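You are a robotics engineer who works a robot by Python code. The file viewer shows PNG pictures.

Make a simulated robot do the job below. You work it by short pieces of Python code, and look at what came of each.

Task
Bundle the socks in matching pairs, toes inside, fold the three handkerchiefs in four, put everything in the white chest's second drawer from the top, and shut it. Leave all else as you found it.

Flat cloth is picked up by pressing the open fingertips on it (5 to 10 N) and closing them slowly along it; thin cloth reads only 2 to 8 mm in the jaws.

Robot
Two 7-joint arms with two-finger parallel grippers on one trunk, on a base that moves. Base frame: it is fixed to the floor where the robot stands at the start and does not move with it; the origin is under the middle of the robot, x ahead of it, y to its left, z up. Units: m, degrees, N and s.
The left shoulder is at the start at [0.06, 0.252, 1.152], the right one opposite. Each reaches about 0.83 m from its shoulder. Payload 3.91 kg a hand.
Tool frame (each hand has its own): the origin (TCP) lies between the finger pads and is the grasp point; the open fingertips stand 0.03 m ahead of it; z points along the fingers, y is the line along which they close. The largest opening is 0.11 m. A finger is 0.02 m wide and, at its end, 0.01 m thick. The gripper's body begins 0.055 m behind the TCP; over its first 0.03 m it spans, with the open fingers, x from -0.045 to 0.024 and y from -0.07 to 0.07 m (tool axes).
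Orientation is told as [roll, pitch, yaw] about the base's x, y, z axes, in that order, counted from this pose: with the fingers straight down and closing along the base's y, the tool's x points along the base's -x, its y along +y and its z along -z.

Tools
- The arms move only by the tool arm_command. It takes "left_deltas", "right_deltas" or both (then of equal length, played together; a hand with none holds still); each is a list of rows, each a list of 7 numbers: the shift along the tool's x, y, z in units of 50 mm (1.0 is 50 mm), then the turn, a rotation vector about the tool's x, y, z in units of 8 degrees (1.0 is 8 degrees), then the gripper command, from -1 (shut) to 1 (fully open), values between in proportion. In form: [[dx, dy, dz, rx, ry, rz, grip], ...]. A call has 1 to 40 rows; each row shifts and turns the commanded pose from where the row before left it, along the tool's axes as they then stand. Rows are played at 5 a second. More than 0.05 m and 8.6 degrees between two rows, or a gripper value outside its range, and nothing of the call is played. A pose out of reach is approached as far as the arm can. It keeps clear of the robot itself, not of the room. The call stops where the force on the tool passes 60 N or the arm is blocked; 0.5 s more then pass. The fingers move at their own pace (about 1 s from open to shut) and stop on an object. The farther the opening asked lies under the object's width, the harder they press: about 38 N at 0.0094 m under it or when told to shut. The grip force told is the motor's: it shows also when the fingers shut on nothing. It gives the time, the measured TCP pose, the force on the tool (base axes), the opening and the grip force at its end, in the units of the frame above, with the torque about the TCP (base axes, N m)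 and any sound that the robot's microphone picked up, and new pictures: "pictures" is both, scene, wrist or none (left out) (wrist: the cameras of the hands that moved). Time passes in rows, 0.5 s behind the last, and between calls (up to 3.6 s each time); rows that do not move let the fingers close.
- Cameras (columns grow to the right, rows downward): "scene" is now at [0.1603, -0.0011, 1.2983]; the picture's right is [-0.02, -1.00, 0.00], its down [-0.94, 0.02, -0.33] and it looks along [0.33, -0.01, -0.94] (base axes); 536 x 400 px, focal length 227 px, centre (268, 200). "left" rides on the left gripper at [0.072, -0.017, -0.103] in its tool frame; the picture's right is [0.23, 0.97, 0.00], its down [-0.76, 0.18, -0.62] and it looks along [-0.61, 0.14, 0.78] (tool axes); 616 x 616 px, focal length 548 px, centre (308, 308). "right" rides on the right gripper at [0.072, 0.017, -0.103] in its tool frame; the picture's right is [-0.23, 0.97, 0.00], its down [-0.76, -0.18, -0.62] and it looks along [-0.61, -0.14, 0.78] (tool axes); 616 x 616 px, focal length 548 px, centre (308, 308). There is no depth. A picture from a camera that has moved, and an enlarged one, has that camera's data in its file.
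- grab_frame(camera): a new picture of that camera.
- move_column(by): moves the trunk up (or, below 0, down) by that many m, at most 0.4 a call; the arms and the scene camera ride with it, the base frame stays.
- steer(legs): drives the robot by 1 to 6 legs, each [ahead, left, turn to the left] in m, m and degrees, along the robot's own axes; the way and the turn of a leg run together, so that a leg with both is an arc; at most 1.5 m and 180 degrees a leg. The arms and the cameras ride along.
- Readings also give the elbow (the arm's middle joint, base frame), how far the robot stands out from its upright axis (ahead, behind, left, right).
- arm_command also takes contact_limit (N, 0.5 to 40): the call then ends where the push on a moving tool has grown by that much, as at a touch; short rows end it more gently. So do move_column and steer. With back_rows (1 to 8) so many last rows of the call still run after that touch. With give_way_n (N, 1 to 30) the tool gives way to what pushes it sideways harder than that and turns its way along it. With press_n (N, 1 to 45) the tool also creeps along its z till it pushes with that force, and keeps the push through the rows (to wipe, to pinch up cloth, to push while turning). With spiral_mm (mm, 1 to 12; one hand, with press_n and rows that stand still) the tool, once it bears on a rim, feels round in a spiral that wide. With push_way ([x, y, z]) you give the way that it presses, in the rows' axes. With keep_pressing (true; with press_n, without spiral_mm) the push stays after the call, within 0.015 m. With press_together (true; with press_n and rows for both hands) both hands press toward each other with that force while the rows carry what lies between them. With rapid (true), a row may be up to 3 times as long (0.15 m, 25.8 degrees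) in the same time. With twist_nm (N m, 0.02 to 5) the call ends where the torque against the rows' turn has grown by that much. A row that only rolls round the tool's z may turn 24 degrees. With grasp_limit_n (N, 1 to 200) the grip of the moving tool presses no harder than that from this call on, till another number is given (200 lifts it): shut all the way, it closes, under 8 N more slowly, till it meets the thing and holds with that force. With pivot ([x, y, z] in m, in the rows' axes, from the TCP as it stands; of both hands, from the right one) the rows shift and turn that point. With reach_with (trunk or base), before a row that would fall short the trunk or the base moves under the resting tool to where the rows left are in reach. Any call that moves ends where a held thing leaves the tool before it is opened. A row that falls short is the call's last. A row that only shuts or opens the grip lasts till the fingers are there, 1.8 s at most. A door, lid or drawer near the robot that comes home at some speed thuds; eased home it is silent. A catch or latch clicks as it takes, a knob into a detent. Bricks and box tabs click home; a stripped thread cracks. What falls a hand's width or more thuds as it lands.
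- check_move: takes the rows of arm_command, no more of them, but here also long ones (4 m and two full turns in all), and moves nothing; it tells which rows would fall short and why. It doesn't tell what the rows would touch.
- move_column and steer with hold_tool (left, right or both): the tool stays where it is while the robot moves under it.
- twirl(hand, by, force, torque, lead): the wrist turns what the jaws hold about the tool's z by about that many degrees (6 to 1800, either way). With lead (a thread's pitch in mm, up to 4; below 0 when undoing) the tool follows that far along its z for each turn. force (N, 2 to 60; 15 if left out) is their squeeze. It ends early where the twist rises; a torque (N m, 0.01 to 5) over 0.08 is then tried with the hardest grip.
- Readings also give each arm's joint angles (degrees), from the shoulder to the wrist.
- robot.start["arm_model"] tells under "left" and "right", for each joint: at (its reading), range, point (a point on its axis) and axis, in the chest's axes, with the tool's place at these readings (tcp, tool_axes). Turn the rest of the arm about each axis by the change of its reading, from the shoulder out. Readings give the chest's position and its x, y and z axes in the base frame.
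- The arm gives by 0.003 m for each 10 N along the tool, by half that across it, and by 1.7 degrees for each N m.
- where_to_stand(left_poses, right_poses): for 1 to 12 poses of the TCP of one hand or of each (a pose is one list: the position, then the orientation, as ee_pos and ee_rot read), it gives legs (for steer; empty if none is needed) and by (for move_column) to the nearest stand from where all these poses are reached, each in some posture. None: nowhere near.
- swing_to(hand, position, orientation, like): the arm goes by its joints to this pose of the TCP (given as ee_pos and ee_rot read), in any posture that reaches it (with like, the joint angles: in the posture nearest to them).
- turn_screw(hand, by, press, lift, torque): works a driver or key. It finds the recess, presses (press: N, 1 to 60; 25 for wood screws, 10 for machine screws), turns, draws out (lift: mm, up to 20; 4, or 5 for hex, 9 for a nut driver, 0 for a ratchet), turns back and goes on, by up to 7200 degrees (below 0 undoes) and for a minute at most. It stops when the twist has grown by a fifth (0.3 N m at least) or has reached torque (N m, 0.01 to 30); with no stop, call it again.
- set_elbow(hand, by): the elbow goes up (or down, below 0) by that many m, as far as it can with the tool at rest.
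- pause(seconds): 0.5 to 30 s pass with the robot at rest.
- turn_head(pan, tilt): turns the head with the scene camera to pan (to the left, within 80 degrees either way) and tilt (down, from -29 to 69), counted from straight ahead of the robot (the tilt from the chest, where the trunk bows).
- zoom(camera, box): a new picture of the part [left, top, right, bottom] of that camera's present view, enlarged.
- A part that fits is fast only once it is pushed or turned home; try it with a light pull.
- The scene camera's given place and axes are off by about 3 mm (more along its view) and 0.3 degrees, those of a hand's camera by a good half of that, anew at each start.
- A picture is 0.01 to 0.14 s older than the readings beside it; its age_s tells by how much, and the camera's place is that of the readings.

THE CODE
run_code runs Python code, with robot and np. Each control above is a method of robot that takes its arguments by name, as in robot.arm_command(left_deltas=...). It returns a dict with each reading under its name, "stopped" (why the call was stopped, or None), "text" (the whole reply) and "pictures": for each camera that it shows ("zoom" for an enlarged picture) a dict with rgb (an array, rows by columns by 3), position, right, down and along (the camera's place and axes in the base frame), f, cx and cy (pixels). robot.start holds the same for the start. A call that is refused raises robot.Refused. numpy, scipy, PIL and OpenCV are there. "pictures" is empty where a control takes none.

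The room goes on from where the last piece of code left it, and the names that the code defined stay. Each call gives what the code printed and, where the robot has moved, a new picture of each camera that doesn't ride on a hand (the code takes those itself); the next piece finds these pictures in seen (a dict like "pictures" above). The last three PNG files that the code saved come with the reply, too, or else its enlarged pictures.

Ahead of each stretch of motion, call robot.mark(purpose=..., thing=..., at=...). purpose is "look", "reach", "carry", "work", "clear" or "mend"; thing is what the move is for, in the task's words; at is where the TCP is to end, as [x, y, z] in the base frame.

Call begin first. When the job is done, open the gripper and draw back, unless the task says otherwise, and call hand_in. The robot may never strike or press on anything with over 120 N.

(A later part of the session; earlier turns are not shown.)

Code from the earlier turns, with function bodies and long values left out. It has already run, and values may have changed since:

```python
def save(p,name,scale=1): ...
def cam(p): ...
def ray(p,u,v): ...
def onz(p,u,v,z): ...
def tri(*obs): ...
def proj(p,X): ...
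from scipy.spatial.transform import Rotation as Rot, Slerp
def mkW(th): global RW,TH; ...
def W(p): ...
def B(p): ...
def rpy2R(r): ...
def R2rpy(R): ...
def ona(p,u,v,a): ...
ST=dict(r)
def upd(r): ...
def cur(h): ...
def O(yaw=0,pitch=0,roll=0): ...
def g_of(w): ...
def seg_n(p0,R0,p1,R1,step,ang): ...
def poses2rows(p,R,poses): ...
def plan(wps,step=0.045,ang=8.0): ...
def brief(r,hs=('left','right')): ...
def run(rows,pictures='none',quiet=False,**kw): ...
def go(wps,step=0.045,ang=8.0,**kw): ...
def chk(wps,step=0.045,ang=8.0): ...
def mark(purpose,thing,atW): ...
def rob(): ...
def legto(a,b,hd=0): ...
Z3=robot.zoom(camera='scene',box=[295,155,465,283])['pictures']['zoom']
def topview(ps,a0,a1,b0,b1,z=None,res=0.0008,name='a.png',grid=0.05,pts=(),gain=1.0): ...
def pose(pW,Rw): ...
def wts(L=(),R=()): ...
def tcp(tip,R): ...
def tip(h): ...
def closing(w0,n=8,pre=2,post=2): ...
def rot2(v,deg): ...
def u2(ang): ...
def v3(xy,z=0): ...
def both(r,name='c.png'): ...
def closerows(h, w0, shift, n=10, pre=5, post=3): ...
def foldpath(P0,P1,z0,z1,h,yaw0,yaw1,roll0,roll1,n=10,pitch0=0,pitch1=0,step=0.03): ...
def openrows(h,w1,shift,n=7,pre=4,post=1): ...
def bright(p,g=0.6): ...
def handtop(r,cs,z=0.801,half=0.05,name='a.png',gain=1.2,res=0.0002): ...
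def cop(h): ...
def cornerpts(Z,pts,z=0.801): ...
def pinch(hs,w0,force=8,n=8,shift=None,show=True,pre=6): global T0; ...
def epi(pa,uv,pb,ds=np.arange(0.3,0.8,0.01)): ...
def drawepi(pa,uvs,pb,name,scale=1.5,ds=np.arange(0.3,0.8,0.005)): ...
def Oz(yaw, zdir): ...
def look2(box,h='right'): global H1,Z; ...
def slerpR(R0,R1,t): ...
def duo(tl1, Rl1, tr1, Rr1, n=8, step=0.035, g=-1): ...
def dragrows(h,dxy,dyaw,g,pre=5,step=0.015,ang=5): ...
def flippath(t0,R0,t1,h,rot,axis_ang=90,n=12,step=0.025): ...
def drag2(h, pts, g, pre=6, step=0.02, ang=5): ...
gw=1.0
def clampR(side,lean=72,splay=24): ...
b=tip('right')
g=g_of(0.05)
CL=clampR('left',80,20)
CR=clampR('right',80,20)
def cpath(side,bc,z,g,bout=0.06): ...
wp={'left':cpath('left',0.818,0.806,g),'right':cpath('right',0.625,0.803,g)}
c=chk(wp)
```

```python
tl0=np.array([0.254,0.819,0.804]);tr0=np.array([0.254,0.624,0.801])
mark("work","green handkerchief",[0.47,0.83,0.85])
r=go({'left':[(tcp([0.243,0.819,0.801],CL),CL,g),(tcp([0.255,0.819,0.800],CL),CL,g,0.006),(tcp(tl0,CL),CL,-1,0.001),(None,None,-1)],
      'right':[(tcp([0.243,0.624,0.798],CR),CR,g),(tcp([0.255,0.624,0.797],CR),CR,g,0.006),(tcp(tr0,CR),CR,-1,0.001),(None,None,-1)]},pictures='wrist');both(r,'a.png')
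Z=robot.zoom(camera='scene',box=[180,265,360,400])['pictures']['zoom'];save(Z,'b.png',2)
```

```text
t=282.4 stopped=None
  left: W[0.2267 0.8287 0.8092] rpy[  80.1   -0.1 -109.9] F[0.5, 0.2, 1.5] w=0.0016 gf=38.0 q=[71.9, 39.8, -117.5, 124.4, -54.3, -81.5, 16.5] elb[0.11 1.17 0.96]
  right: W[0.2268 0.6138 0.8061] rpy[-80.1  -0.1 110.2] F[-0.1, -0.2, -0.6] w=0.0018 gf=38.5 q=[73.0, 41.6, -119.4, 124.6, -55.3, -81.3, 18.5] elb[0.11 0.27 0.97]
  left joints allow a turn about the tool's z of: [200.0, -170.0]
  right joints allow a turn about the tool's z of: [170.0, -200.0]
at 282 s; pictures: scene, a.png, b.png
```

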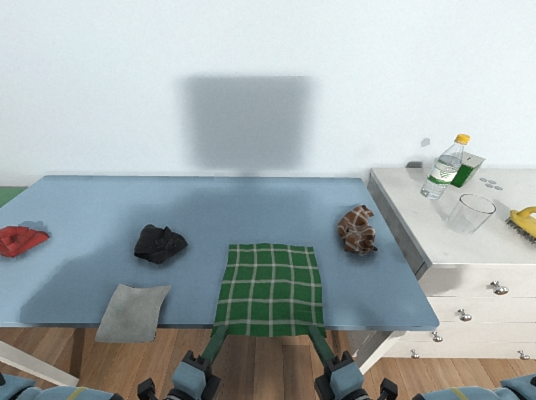

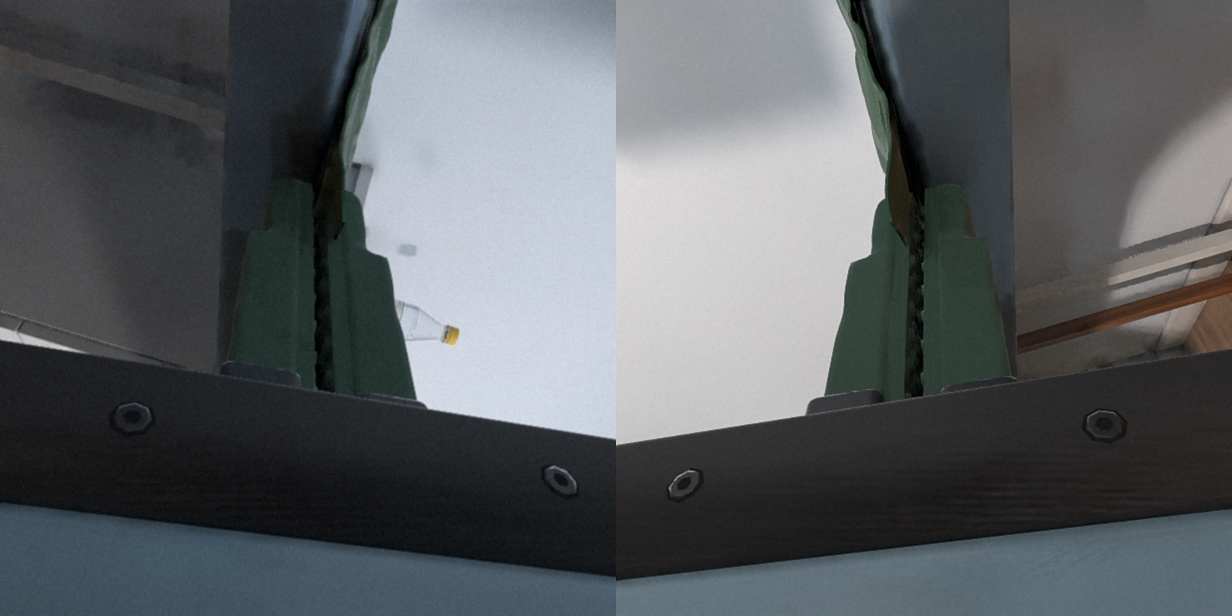

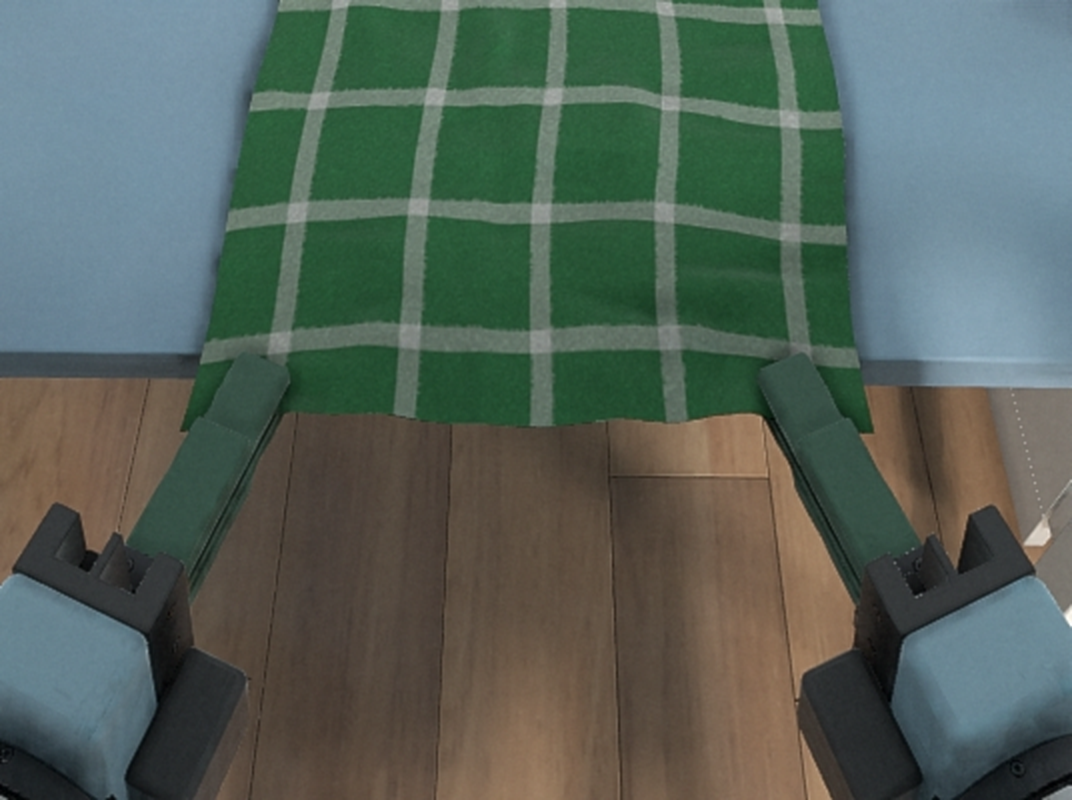

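```python
wp={'left':flippath(tl0,CL,[0.454,0.818,0.819],0.075,96),'right':flippath(tr0,CR,[0.453,0.622,0.816],0.075,96)}
c=chk(wp)
if 'every row' in c['text']:
    r=go(wp,pictures='wrist');both(r)
    Z=robot.zoom(camera='scene',box=[190,205,350,325])['pictures']['zoom'];save(Z,'b.png',2)
```

```text
every row is in reach
t=287.5 stopped=None
  left: W[0.4617 0.8268 0.8463] rpy[-16.3 -19.6 -88.2] F[0.1, -0.3, 0.6] w=0.0016 gf=38.2 q=[102.0, 12.2, -89.8, 43.1, 108.2, -83.4, -63.5] elb[0.24 1.02 1.08]
  right: W[0.4612 0.6119 0.8423] rpy[ 16.1 -19.8  88. ] F[-0.3, 0.2, -0.3] w=0.0018 gf=38.0 q=[103.7, 15.2, -95.4, 45.8, 113.4, -80.6, -64.5] elb[0.24 0.42 1.09]
  left joints allow a turn about the tool's z of: [110.0, -240.0]
  right joints allow a turn about the tool's z of: [240.0, -110.0]
at 288 s; pictures: scene, c.png, b.png
```

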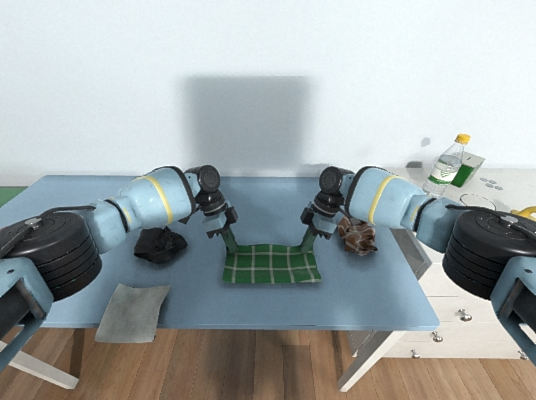

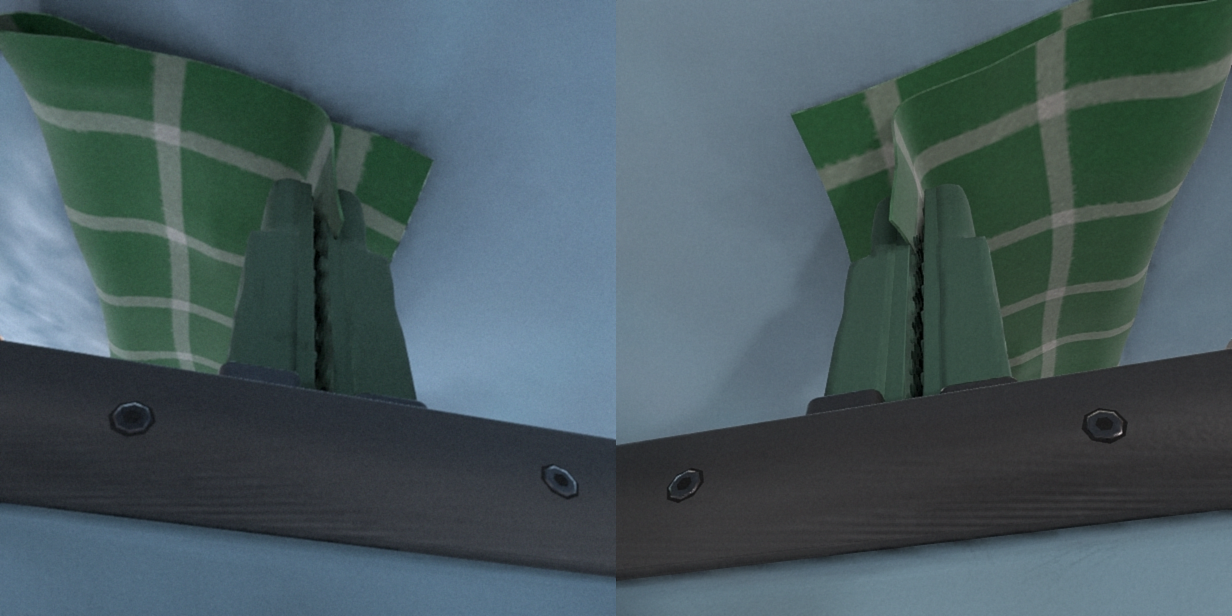

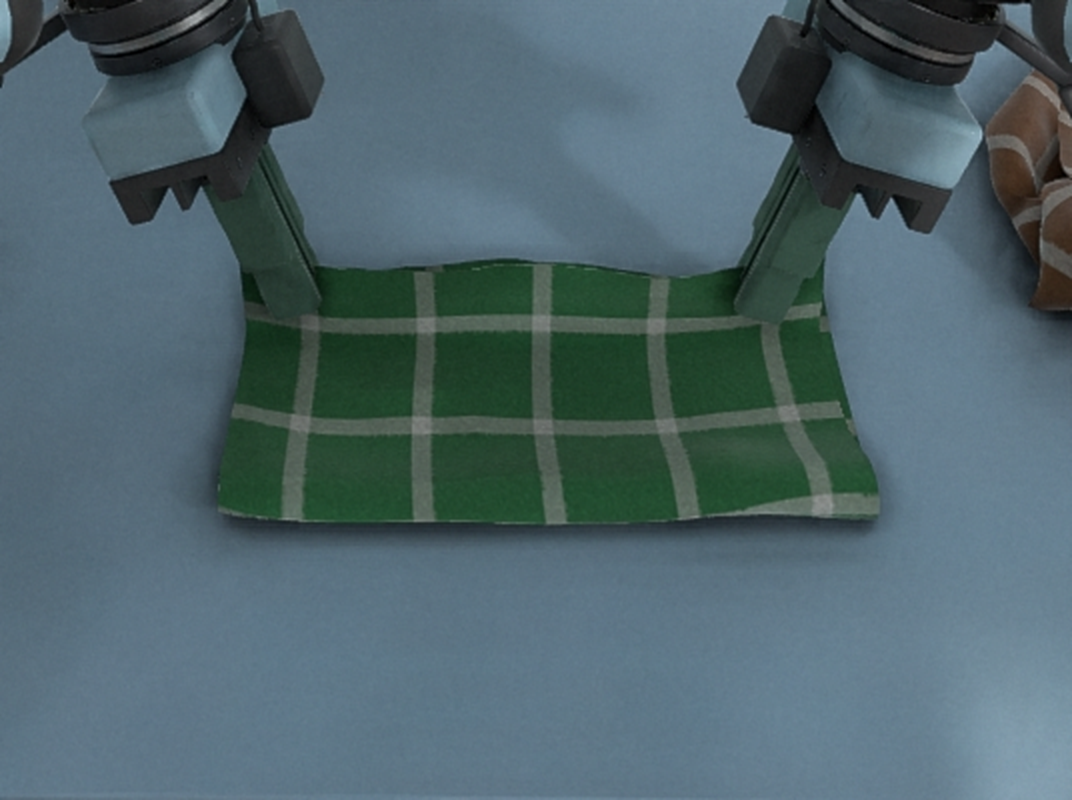

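```python
g=g_of(0.04)
def brush(side,a_end,zend,lift=0.04):
    t=tip(side);s=1 if side=='left' else -1
    R1=O(-90*s,-14,-8*s);R2=O(-90*s,-8,2*s)
    return [(tcp(t+[0.019,0,0.0],R1),R1,g,0.005),(tcp([a_end,t[1],zend],R2),R2,g,0.01),(tcp([a_end-0.005,t[1],zend+lift],R2),R2,g,0.025)]
wp={'left':brush('left',0.505,0.814)+[(tcp([0.425,0.735,0.87],O(0)),O(0),g_of(0.10))],
    'right':brush('right',0.505,0.811)+[(tcp([0.36,0.47,0.91],O(20)),O(20),g)]}
c=chk(wp)
if 'every row' in c['text']:
    mark("clear","green handkerchief",[0.425,0.735,0.90])
    r=go(wp,pictures='wrist');both(r)
    Z=robot.zoom(camera='scene',box=[190,205,350,325])['pictures']['zoom'];save(Z,'b.png',2)
    topview([Z],0.32,0.52,0.56,0.90,name='a.png',res=0.0004,z=0.804,grid=0.02,gain=1.2)
```

```text
every row is in reach
t=292.4 stopped=None
  left: W[0.4259 0.736  0.9001] rpy[-0.3  0.1  0.1] F[0.0, 0.1, 0.5] w=0.0994 gf=0.0 q=[115.5, 5.7, -103.2, 67.0, 95.9, -77.8, 60.5] elb[0.25 0.98 1.15]
  right: W[0.3602 0.4704 0.9411] rpy[ 0.3  0.2 19.9] F[0.5, 0.4, -0.4] w=0.0402 gf=0.0 q=[128.0, 48.2, -111.4, 103.8, 96.1, -76.7, 33.6] elb[0.16 0.25 1.2 ]
  left joints allow a turn about the tool's z of: [230.0, -110.0]
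  right joints allow a turn about the tool's z of: [140.0, -200.0]
at 292 s; pictures: scene, c.png, b.png, a.png
```

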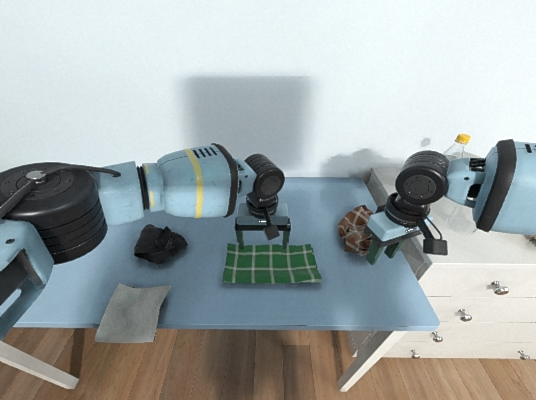

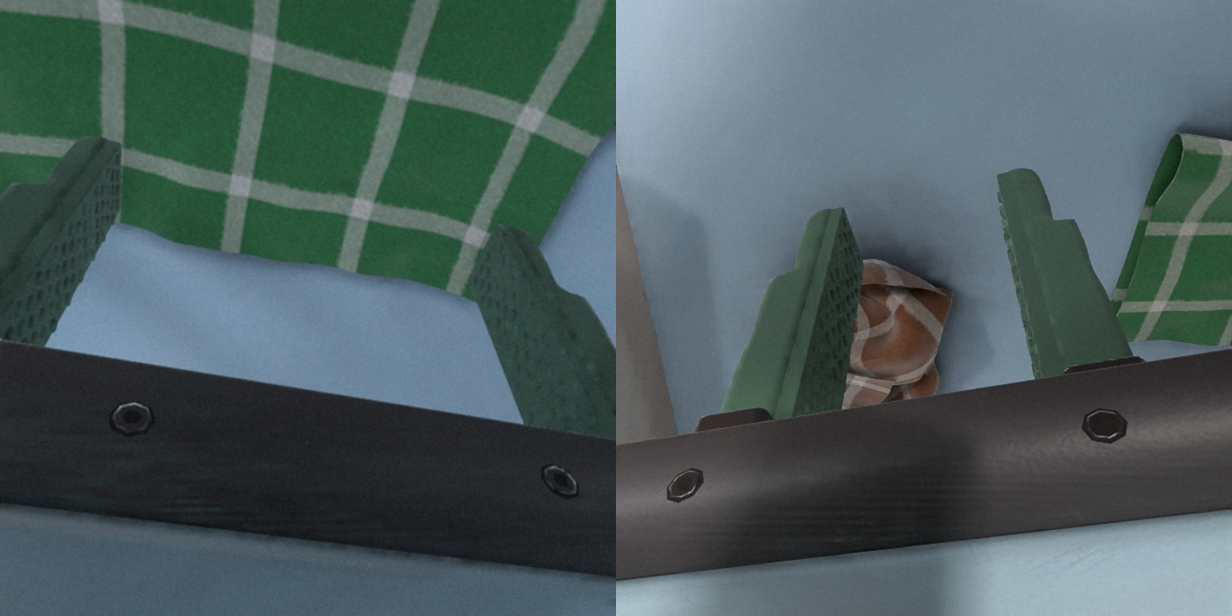

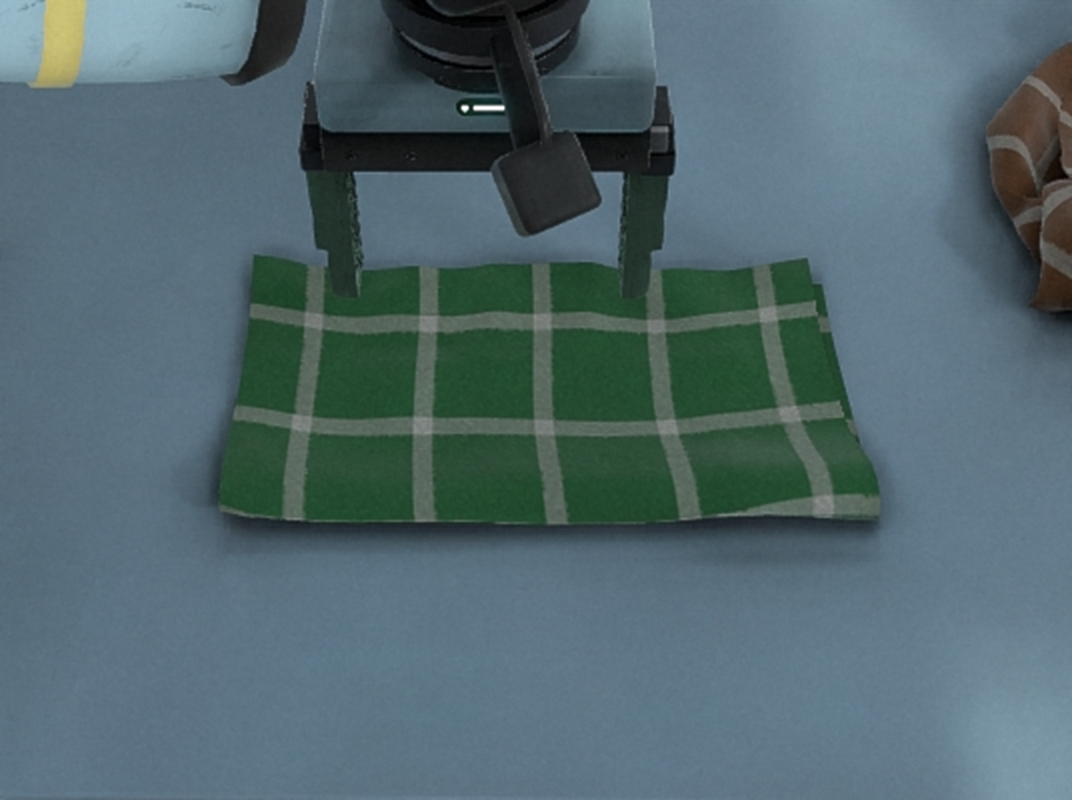

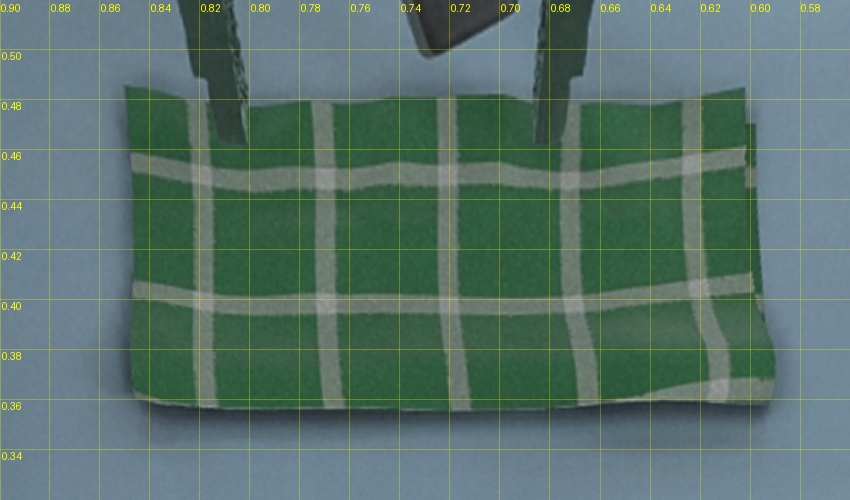

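```python
pc=np.array([0.420,0.717]);RH=O(0);gw=g_of(0.10)
mark("work","green handkerchief",[0.354,0.728,0.835])
go({'left':[(tcp([*pc,0.813],RH),RH,gw,0.02)]},quiet=True)
r=run({'left_deltas':dragrows('left',np.array([0.354,0.728])-pc,-90,gw,pre=6)},press_n=5)
def toclamp(bc,side='left',z=0.806):
    RC=clampR('left',80,20);g=g_of(0.05);t=tip('left')
    return {'left':[(tcp(t+[0,0,0.032],O(-90)),O(-90),gw,0.02),(tcp([0.31,bc+0.055,0.875],clampR('left',34,4)),clampR('left',34,4),0.2),(tcp([0.265,bc+0.095,0.855],clampR('left',68,10)),clampR('left',68,10),g),(tcp([0.238,bc+0.10,0.83],RC),RC,g),(tcp([0.238,bc+0.095,z],RC),RC,g),(tcp([0.243,bc,z],RC),RC,g,0.03)]}
wp=toclamp(0.728)
c=chk(wp)
if 'every row' in c['text']:
    mark("reach","green handkerchief",[0.215,0.738,0.81])
    r=go(wp,pictures='wrist');both(r)
    Z=robot.zoom(camera='scene',box=[180,215,370,357])['pictures']['zoom'];save(Z,'b.png',2)
    topview([Z],0.20,0.52,0.61,0.85,name='a.png',res=0.0004,z=0.805,grid=0.02,gain=1.2)
```

```text
t=298.9 stopped=None
  left: W[0.3538 0.7271 0.8336] rpy[  0.1   0.  -89.6] F[0.7, 0.0, 4.9] w=0.0994 gf=0.1 q=[109.2, 8.9, -105.1, 82.6, 86.0, -73.4, -14.7] elb[0.25 1.   1.11]
  left joints allow a turn about the tool's z of: [150.0, -190.0]
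every row is in reach
t=303.1 stopped=None
  left: W[0.2156 0.7392 0.8084] rpy[  80.     0.2 -110.3] F[0.4, 0.3, 0.8] w=0.0504 gf=0.0 q=[76.8, 20.0, -122.8, 118.6, -44.3, -94.3, 15.4] elb[0.16 1.07 0.94]
  left joints allow a turn about the tool's z of: [210.0, -200.0]
at 303 s; pictures: scene, c.png, b.png, a.png
```

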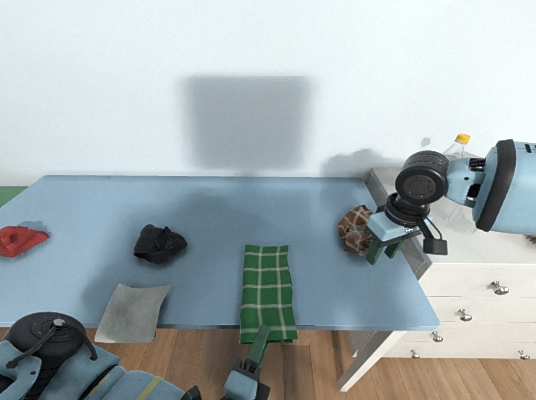

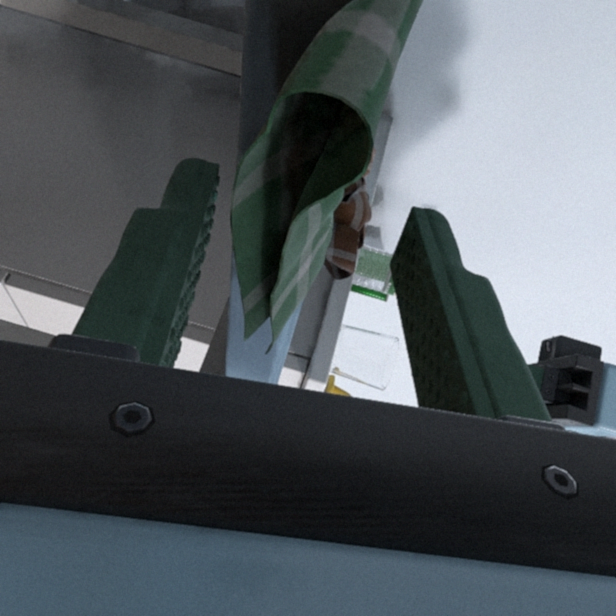

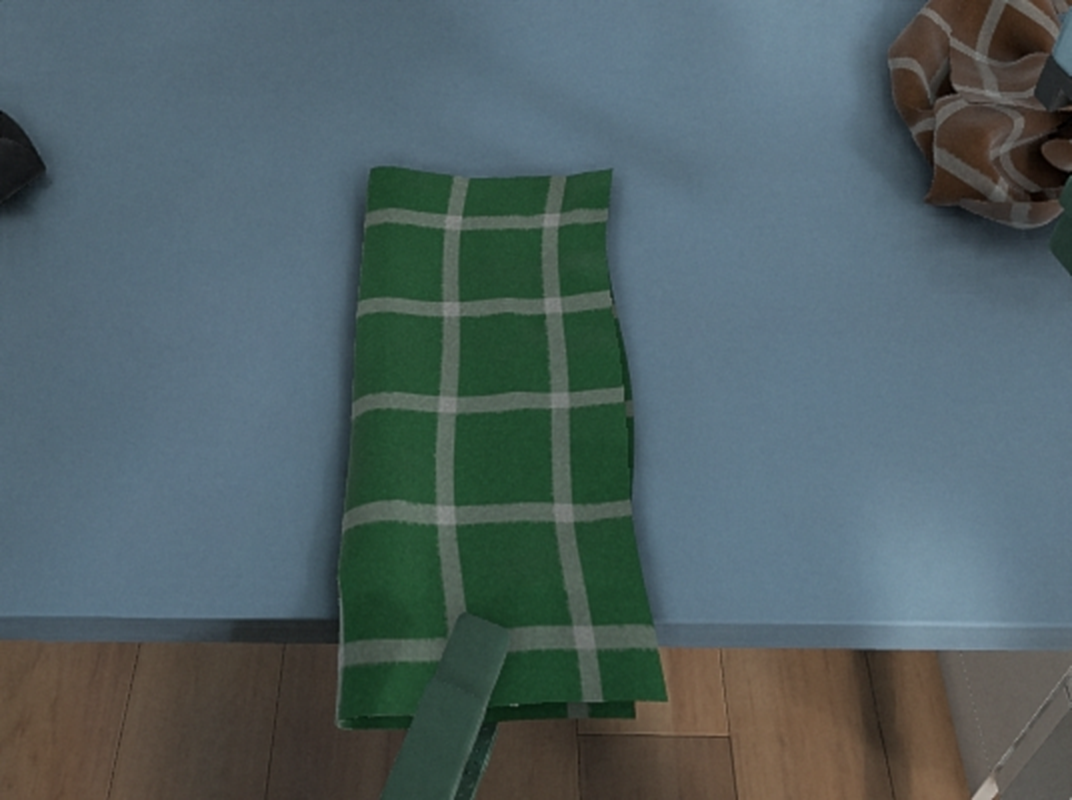

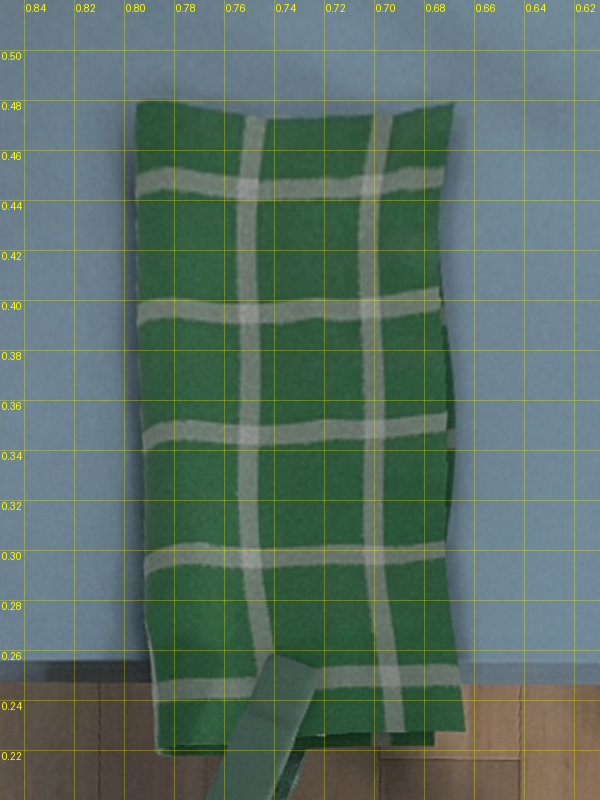

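```python
RC=clampR('left',80,20)
t0=np.array([0.253,0.724,0.804])
mark("work","green handkerchief",[0.455,0.74,0.85])
r=go({'left':[(tcp(t0,RC),RC,g_of(0.04),0.006),(None,None,-1),(None,None,-1)]},quiet=True)
wp={'left':flippath(t0,RC,[0.448,0.729,0.823],0.075,90,90.7)}
c=chk(wp)
if 'every row' in c['text'] and ST['left_width']>0.001:
    r=go(wp,pictures='wrist');both(r)
    Z=robot.zoom(camera='scene',box=[200,210,340,315])['pictures']['zoom'];save(Z,'a.png',2)
    a=tip('left');g=g_of(0.04);R1=O(-89,-10,-4);RH=O(-90);R2=O(-89,-6,8)
    wp={'left':[(tcp(a+[0.019,0,0.001],R1),R1,g,0.005),(tcp([0.503,0.73,0.820],R2),R2,g,0.01),(tcp([0.495,0.733,0.85],R2),R2,g,0.025),(tcp([0.425,0.73,0.86],RH),RH,g)]}
    c=chk(wp)
    if 'every row' in c['text']:
        mark("clear","green handkerchief",[0.425,0.73,0.89])
        r=go(wp,pictures='wrist')
        Z=robot.zoom(camera='scene',box=[200,210,340,315])['pictures']['zoom'];save(Z,'b.png',2)
        topview([r['pictures']['left']],0.31,0.51,0.63,0.83,name='c.png',res=0.0003,z=0.81,grid=0.02,gain=1.2)
```

```text
every row is in reach
t=309.9 stopped=None
  left: W[0.4535 0.74   0.851 ] rpy[ -9.6 -20.8 -89.6] F[-0.1, 0.2, 0.6] w=0.0022 gf=38.0 q=[98.1, 6.6, -80.0, 49.3, 94.3, -78.9, -52.7] elb[0.24 0.99 1.06]
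  left joints allow a turn about the tool's z of: [120.0, -220.0]
every row is in reach
t=312.5 stopped=None
  left: W[0.4238 0.7304 0.89  ] rpy[  0.1   0.1 -90.1] F[0.2, 0.0, 0.2] w=0.0404 gf=0.0 q=[107.3, 5.5, -91.3, 66.1, 83.6, -85.1, -29.2] elb[0.25 0.98 1.11]
  left joints allow a turn about the tool's z of: [140.0, -200.0]
at 312 s; pictures: scene, a.png, b.png, c.png
```

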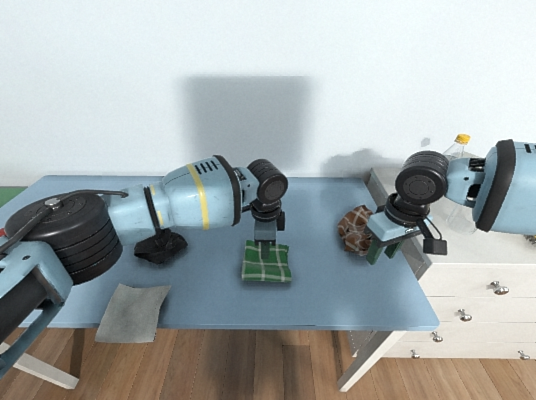

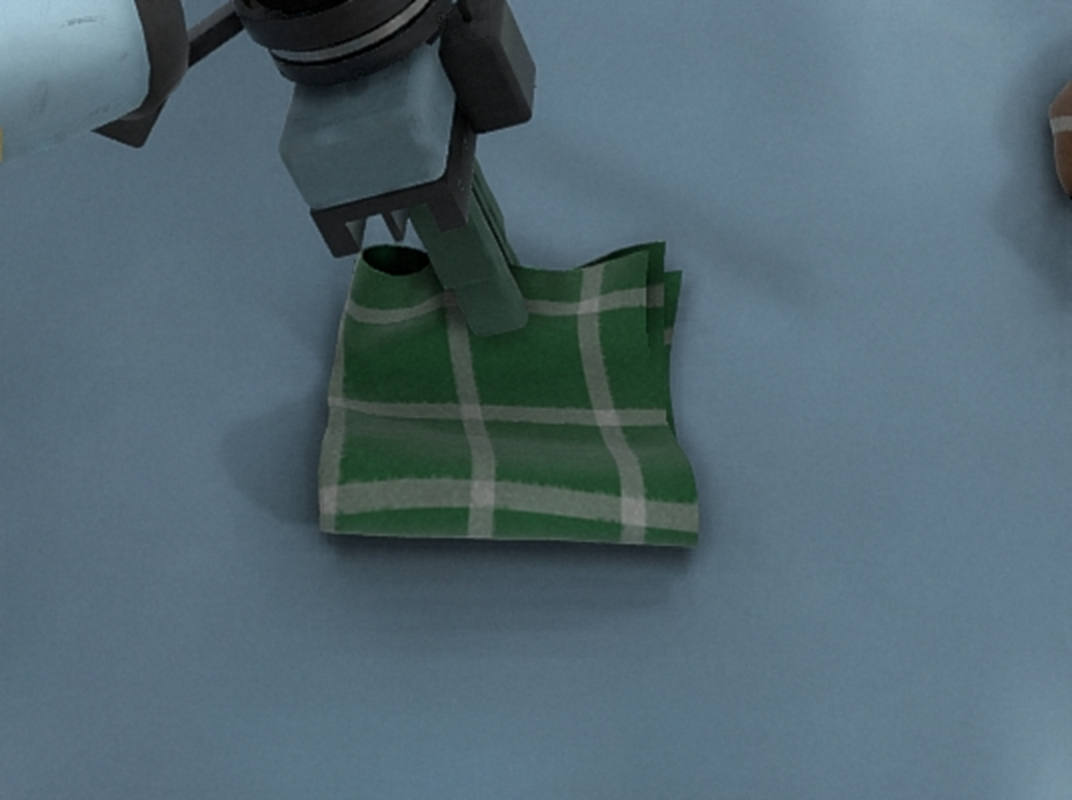

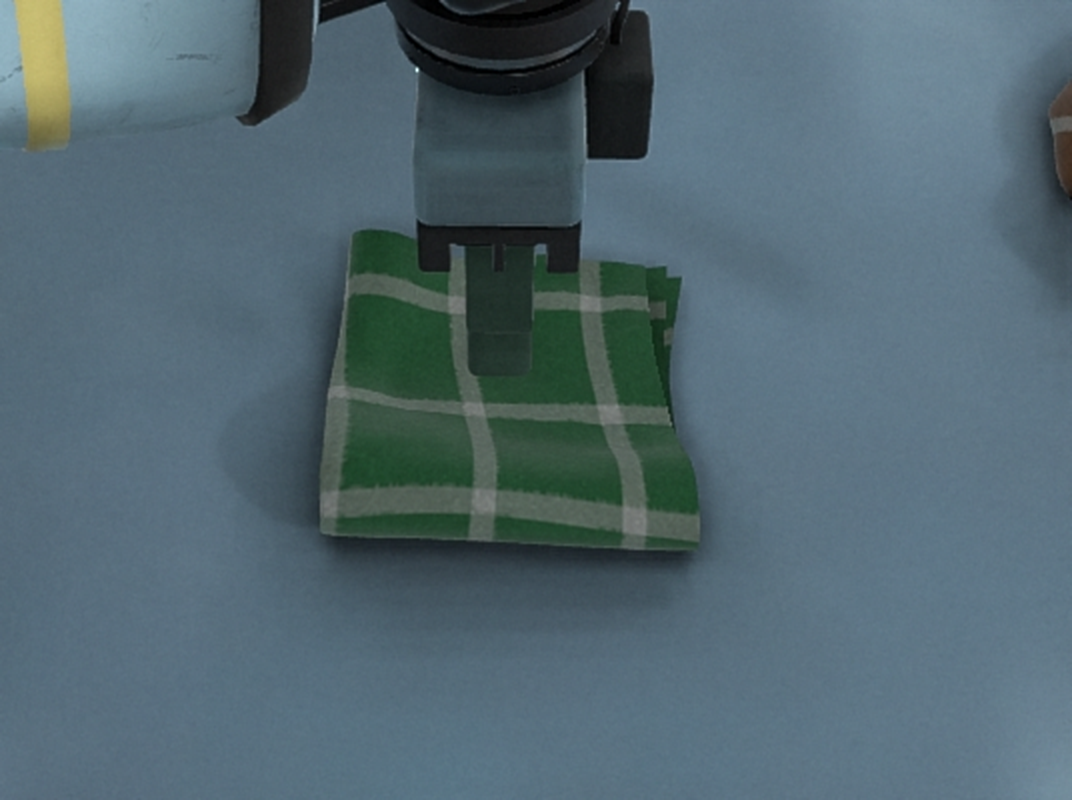

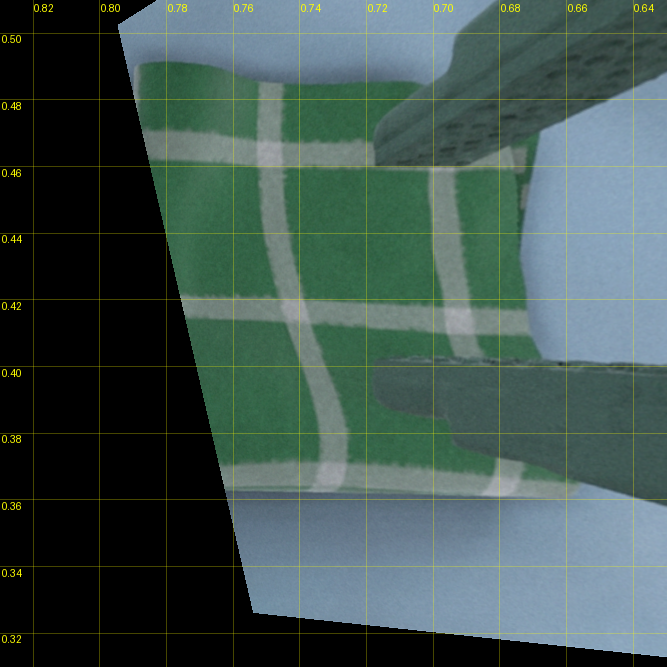

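```python
pc=np.array([0.438,0.728]);RH=O(-90)
mark("carry","green handkerchief",[0.30,0.88,0.836])
go({'left':[(tcp([*pc,0.815],RH),RH,g,0.02)]},quiet=True)
r=run({'left_deltas':drag2('left',[((-0.138,0.15),1.5)],g)},press_n=5)
a=tip('left')
r=go({'left':[(tcp(a+[0,0,0.035],O(-90)),O(-90),g,0.02),(tcp([0.38,0.96,0.90],O(-60)),O(-60),g)],'right':[(None,None,None),(tcp([0.33,0.43,0.92],O(20)),O(20),g)]},quiet=True)
mark("reach","brown handkerchief",[0.47,0.50,0.85])
r=upd(robot.steer(legs=[legto(-0.12,0.63)]));print(rob())
Zb1=robot.zoom(camera='scene',box=[295,200,375,280])['pictures']['zoom'];save(Zb1,'b.png',2.3)
```

```text
t=317.3 stopped=None
  left: W[0.3002 0.8759 0.8346] rpy[  0.1  -0.3 -88.1] F[1.0, -0.5, 4.6] w=0.0404 gf=0.3 q=[99.1, 37.6, -93.6, 109.9, 73.4, -81.7, -14.4] elb[0.19 1.16 1.08]
  left joints allow a turn about the tool's z of: [160.0, -190.0]
(array([-0.1205,  0.6297]), np.float64(0.3000000000000007))
at 321 s; pictures: scene, b.png
```

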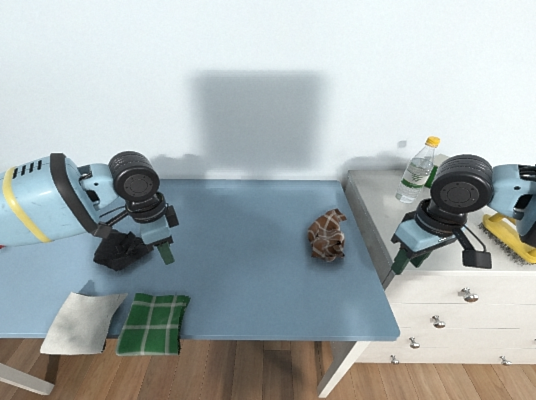

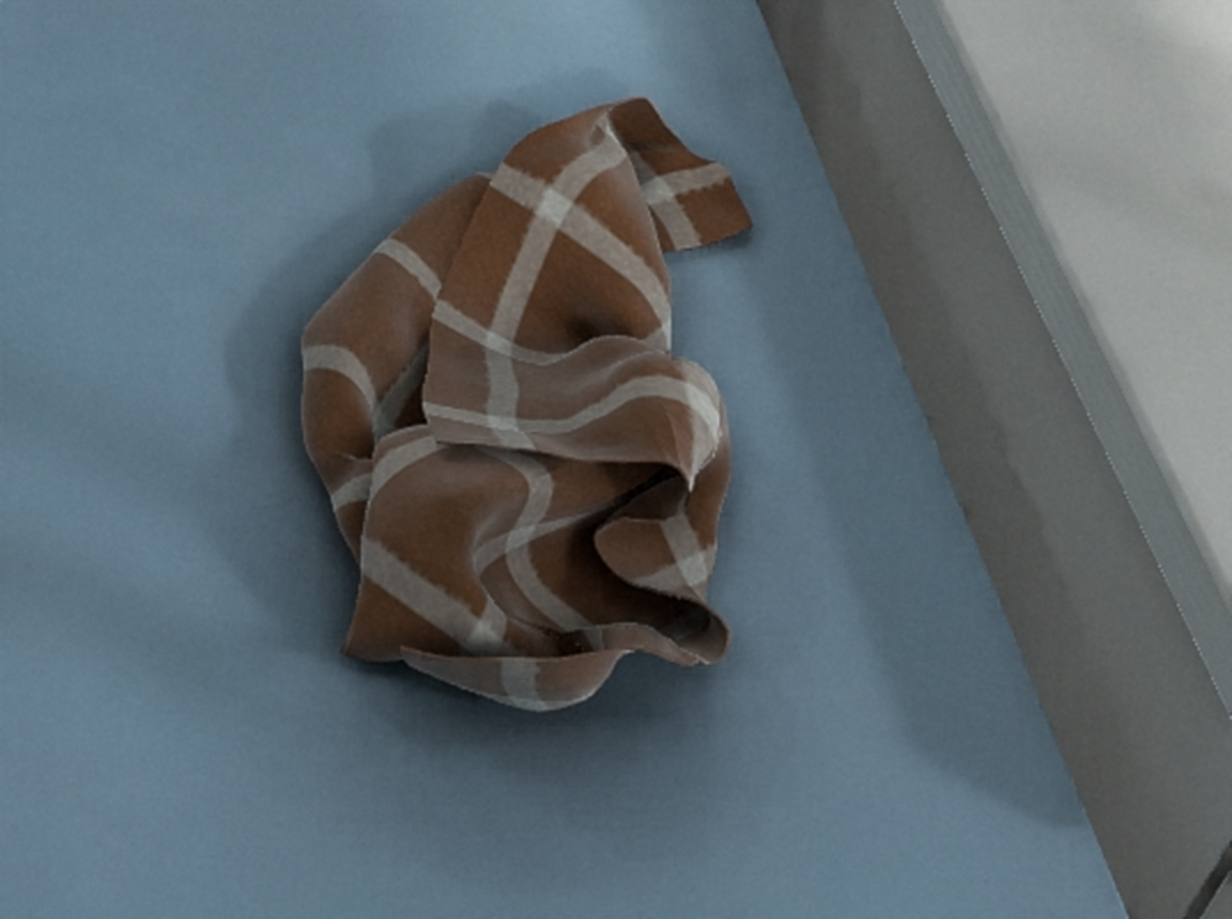

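```python
s=2.3
for n,(p1,p2) in dict(K4=((403,650),(829,432)),K3=((343,653),(782,433)),K1=((750,228),(891,254)),flapStripe=((518,659),(905,425)),flapEnd=((628,652),(955,420)),K2=((435,443),(775,335))).items():
    x,e=tri((Zb1,p1[0]/s,p1[1]/s),(Z3,p2[0]/2,p2[1]/2));print(n,W(x),e)
H1=robot.grab_frame(camera='right')['pictures']['right'];save(H1,'a.png',1.5);print(tip('right'))
```

```text
K4 [0.4525 0.4947 0.8119] [0.0021, 0.0021]
K3 [0.4636 0.5063 0.7976] [0.0007, 0.0007]
K1 [0.6111 0.3674 0.7997] [0.0004, 0.0004]
flapStripe [0.4374 0.4733 0.8312] [0.001, 0.001]
flapEnd [0.4394 0.4477 0.8322] [0.0004, 0.0004]
K2 [0.5357 0.4725 0.7975] [0.0028, 0.0028]
[0.3517 0.331  0.92  ]
at 321 s; pictures: a.png
```

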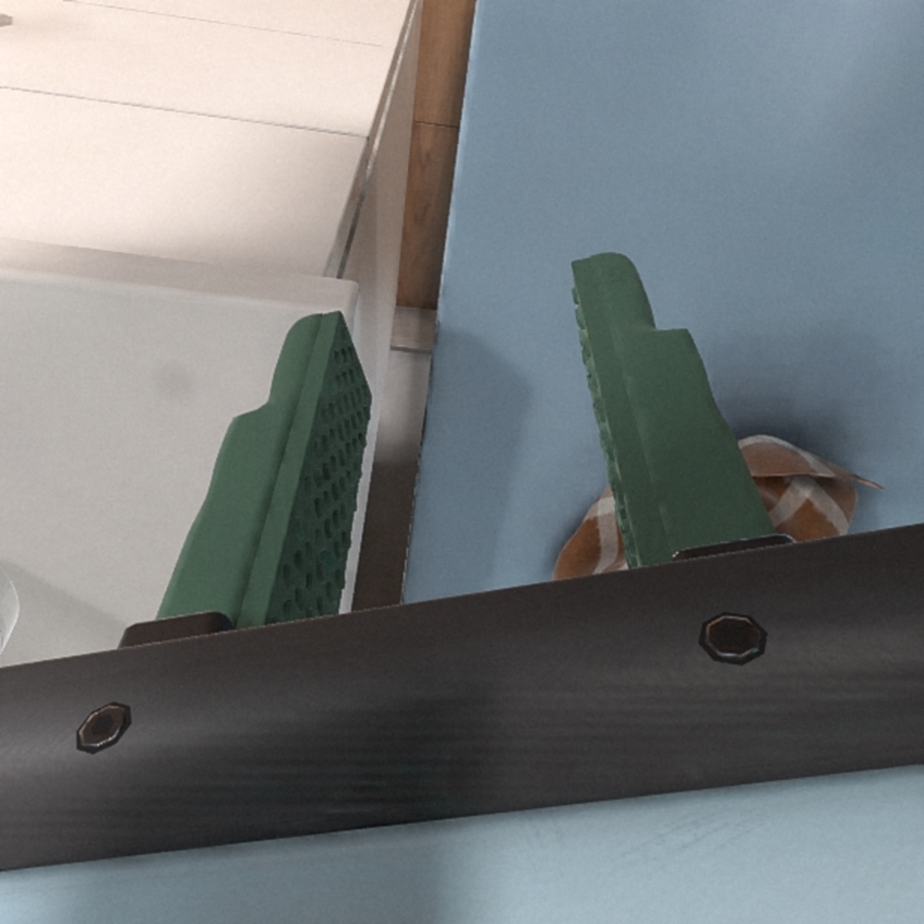

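```python
x,e=tri((Zb1,403/s,650/s),(H1,883/1.5,487/1.5));K4=W(x);print(K4,e)
RH=O(90,0,0);g=g_of(0.028)
wp={'right':[(tcp([0.42,0.44,0.895],O(60)),O(60),g),(tcp([0.441,0.478,0.862],RH),RH,g,0.03)]}
c=chk(wp)
if 'every row' in c['text']:
    r=go(wp,pictures='wrist');H2=r['pictures']['right'];save(H2,'a.png',1.5)
    print(proj(H2,B(K4))*1.5)
    Zb2=robot.zoom(camera='scene',box=[295,200,375,280])['pictures']['zoom'];save(Zb2,'b.png',2)
```

```text
[0.4513 0.4968 0.8209] [0.0024, 0.0024]
every row is in reach
t=323.4 stopped=None
  right: W[0.4408 0.4787 0.8925] rpy[ 0.2  0.2 90.1] F[-0.2, -0.4, -0.3] w=0.0282 gf=0.1 q=[117.7, 27.2, -107.0, 83.8, 94.3, -75.0, -34.2] elb[0.25 0.25 1.16]
  right joints allow a turn about the tool's z of: [210.0, -130.0]
[438.0005 318.8207]
at 323 s; pictures: scene, a.png, b.png
```

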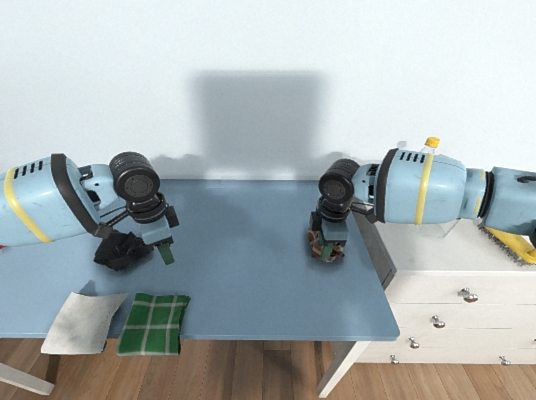

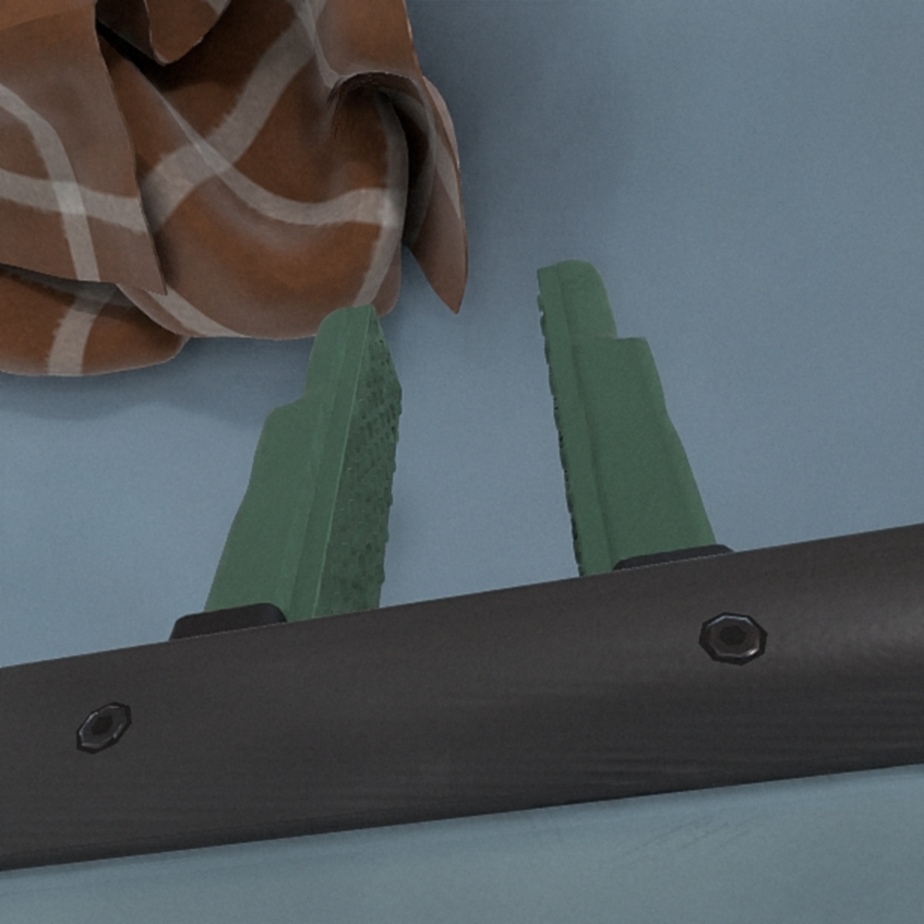

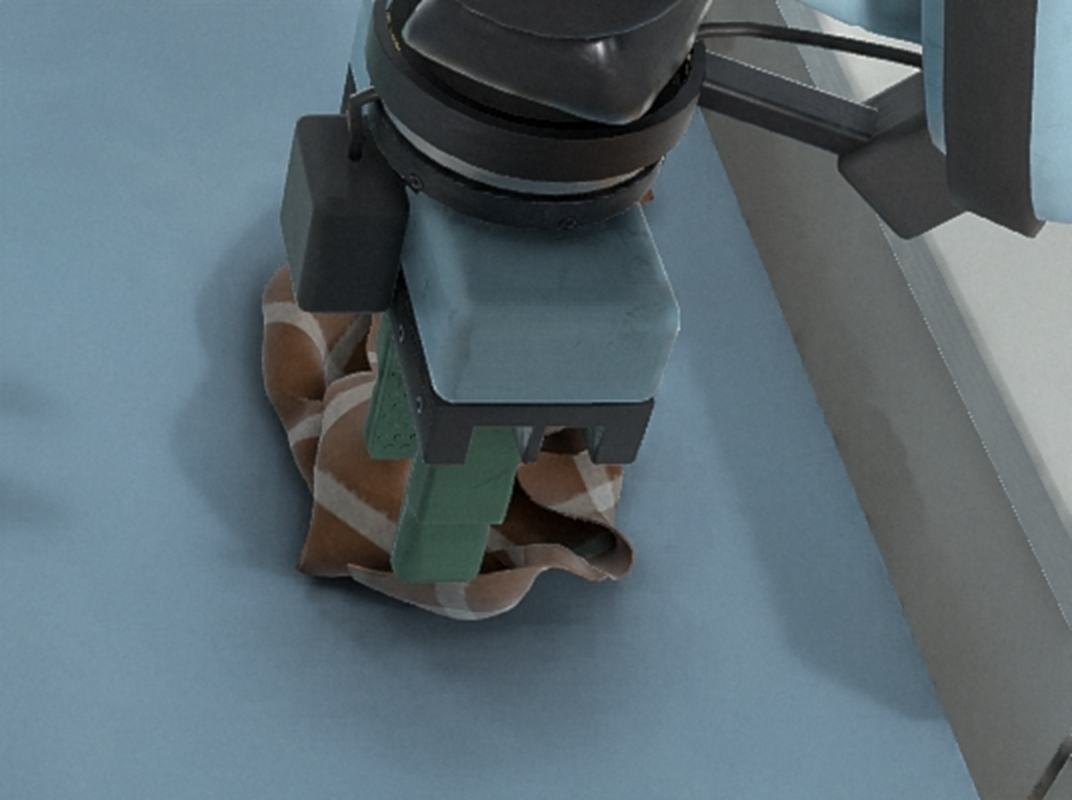

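```python
x,e=tri((H2,458/1.5,312/1.5),(H1,883/1.5,487/1.5));K4=W(x);print(K4,e)
x,e=tri((H2,458/1.5,312/1.5),(Zb1,403/s,650/s));print(W(x),e)
x,e=tri((H2,166/1.5,294/1.5),(Zb1,435/s,443/s));print('K2',W(x),e)
x,e=tri((H2,462/1.5,200/1.5),(Zb1,518/s,659/s));print('stripe',W(x),e)
```

```text
[0.4449 0.4891 0.8334] [0.0006, 0.0006]
[0.4471 0.4968 0.8213] [0.0011, 0.0011]
K2 [0.5139 0.4778 0.8178] [0.0008, 0.0008]
stripe [0.4406 0.4703 0.8253] [0.0025, 0.0025]
at 323 s; pictures: none, as the robot has not moved
```

```python
g=g_of(0.022)
r=go({'right':[(tcp([0.441,0.478,0.84],RH),RH,g,0.015),(tcp([0.441,0.478,0.811],RH),RH,g,0.012),(None,None,-1),(None,None,-1)]},pictures='wrist');save(r['pictures']['right'],'a.png',1.2)
if ST['right_width']>0.001:
    mark("work","brown handkerchief",[0.43,0.55,0.93])
    r=go({'right':[(tcp([0.435,0.485,0.86],RH),RH,-1,0.02),(tcp([0.43,0.52,0.91],RH),RH,-1,0.025)]},pictures='wrist');save(r['pictures']['right'],'c.png',1.2)
    Z=robot.zoom(camera='scene',box=[265,190,385,280])['pictures']['zoom'];save(Z,'b.png',2)
```

```text
t=325.7 stopped=None
  right: W[0.4412 0.4774 0.8408] rpy[-0.3 -0.2 90. ] F[0.1, -0.1, 0.0] w=0.0016 gf=37.8 q=[113.5, 26.2, -109.5, 81.5, 91.5, -69.5, -34.4] elb[0.25 0.26 1.14]
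  left_mean force: [0.03, -0.09, 0.5]
  right_mean force: [0.15, 0.0, -0.09]
  right joints allow a turn about the tool's z of: [210.0, -130.0]
t=327.4 stopped=None
  right: W[0.4305 0.521  0.9403] rpy[ 0.1  0.2 89.9] F[0.2, -0.1, -0.2] w=0.0016 gf=38.3 q=[122.3, 23.1, -105.2, 85.2, 97.9, -78.5, -29.3] elb[0.26 0.27 1.19]
  right joints allow a turn about the tool's z of: [200.0, -140.0]
at 328 s; pictures: scene, a.png, c.png, b.png
```

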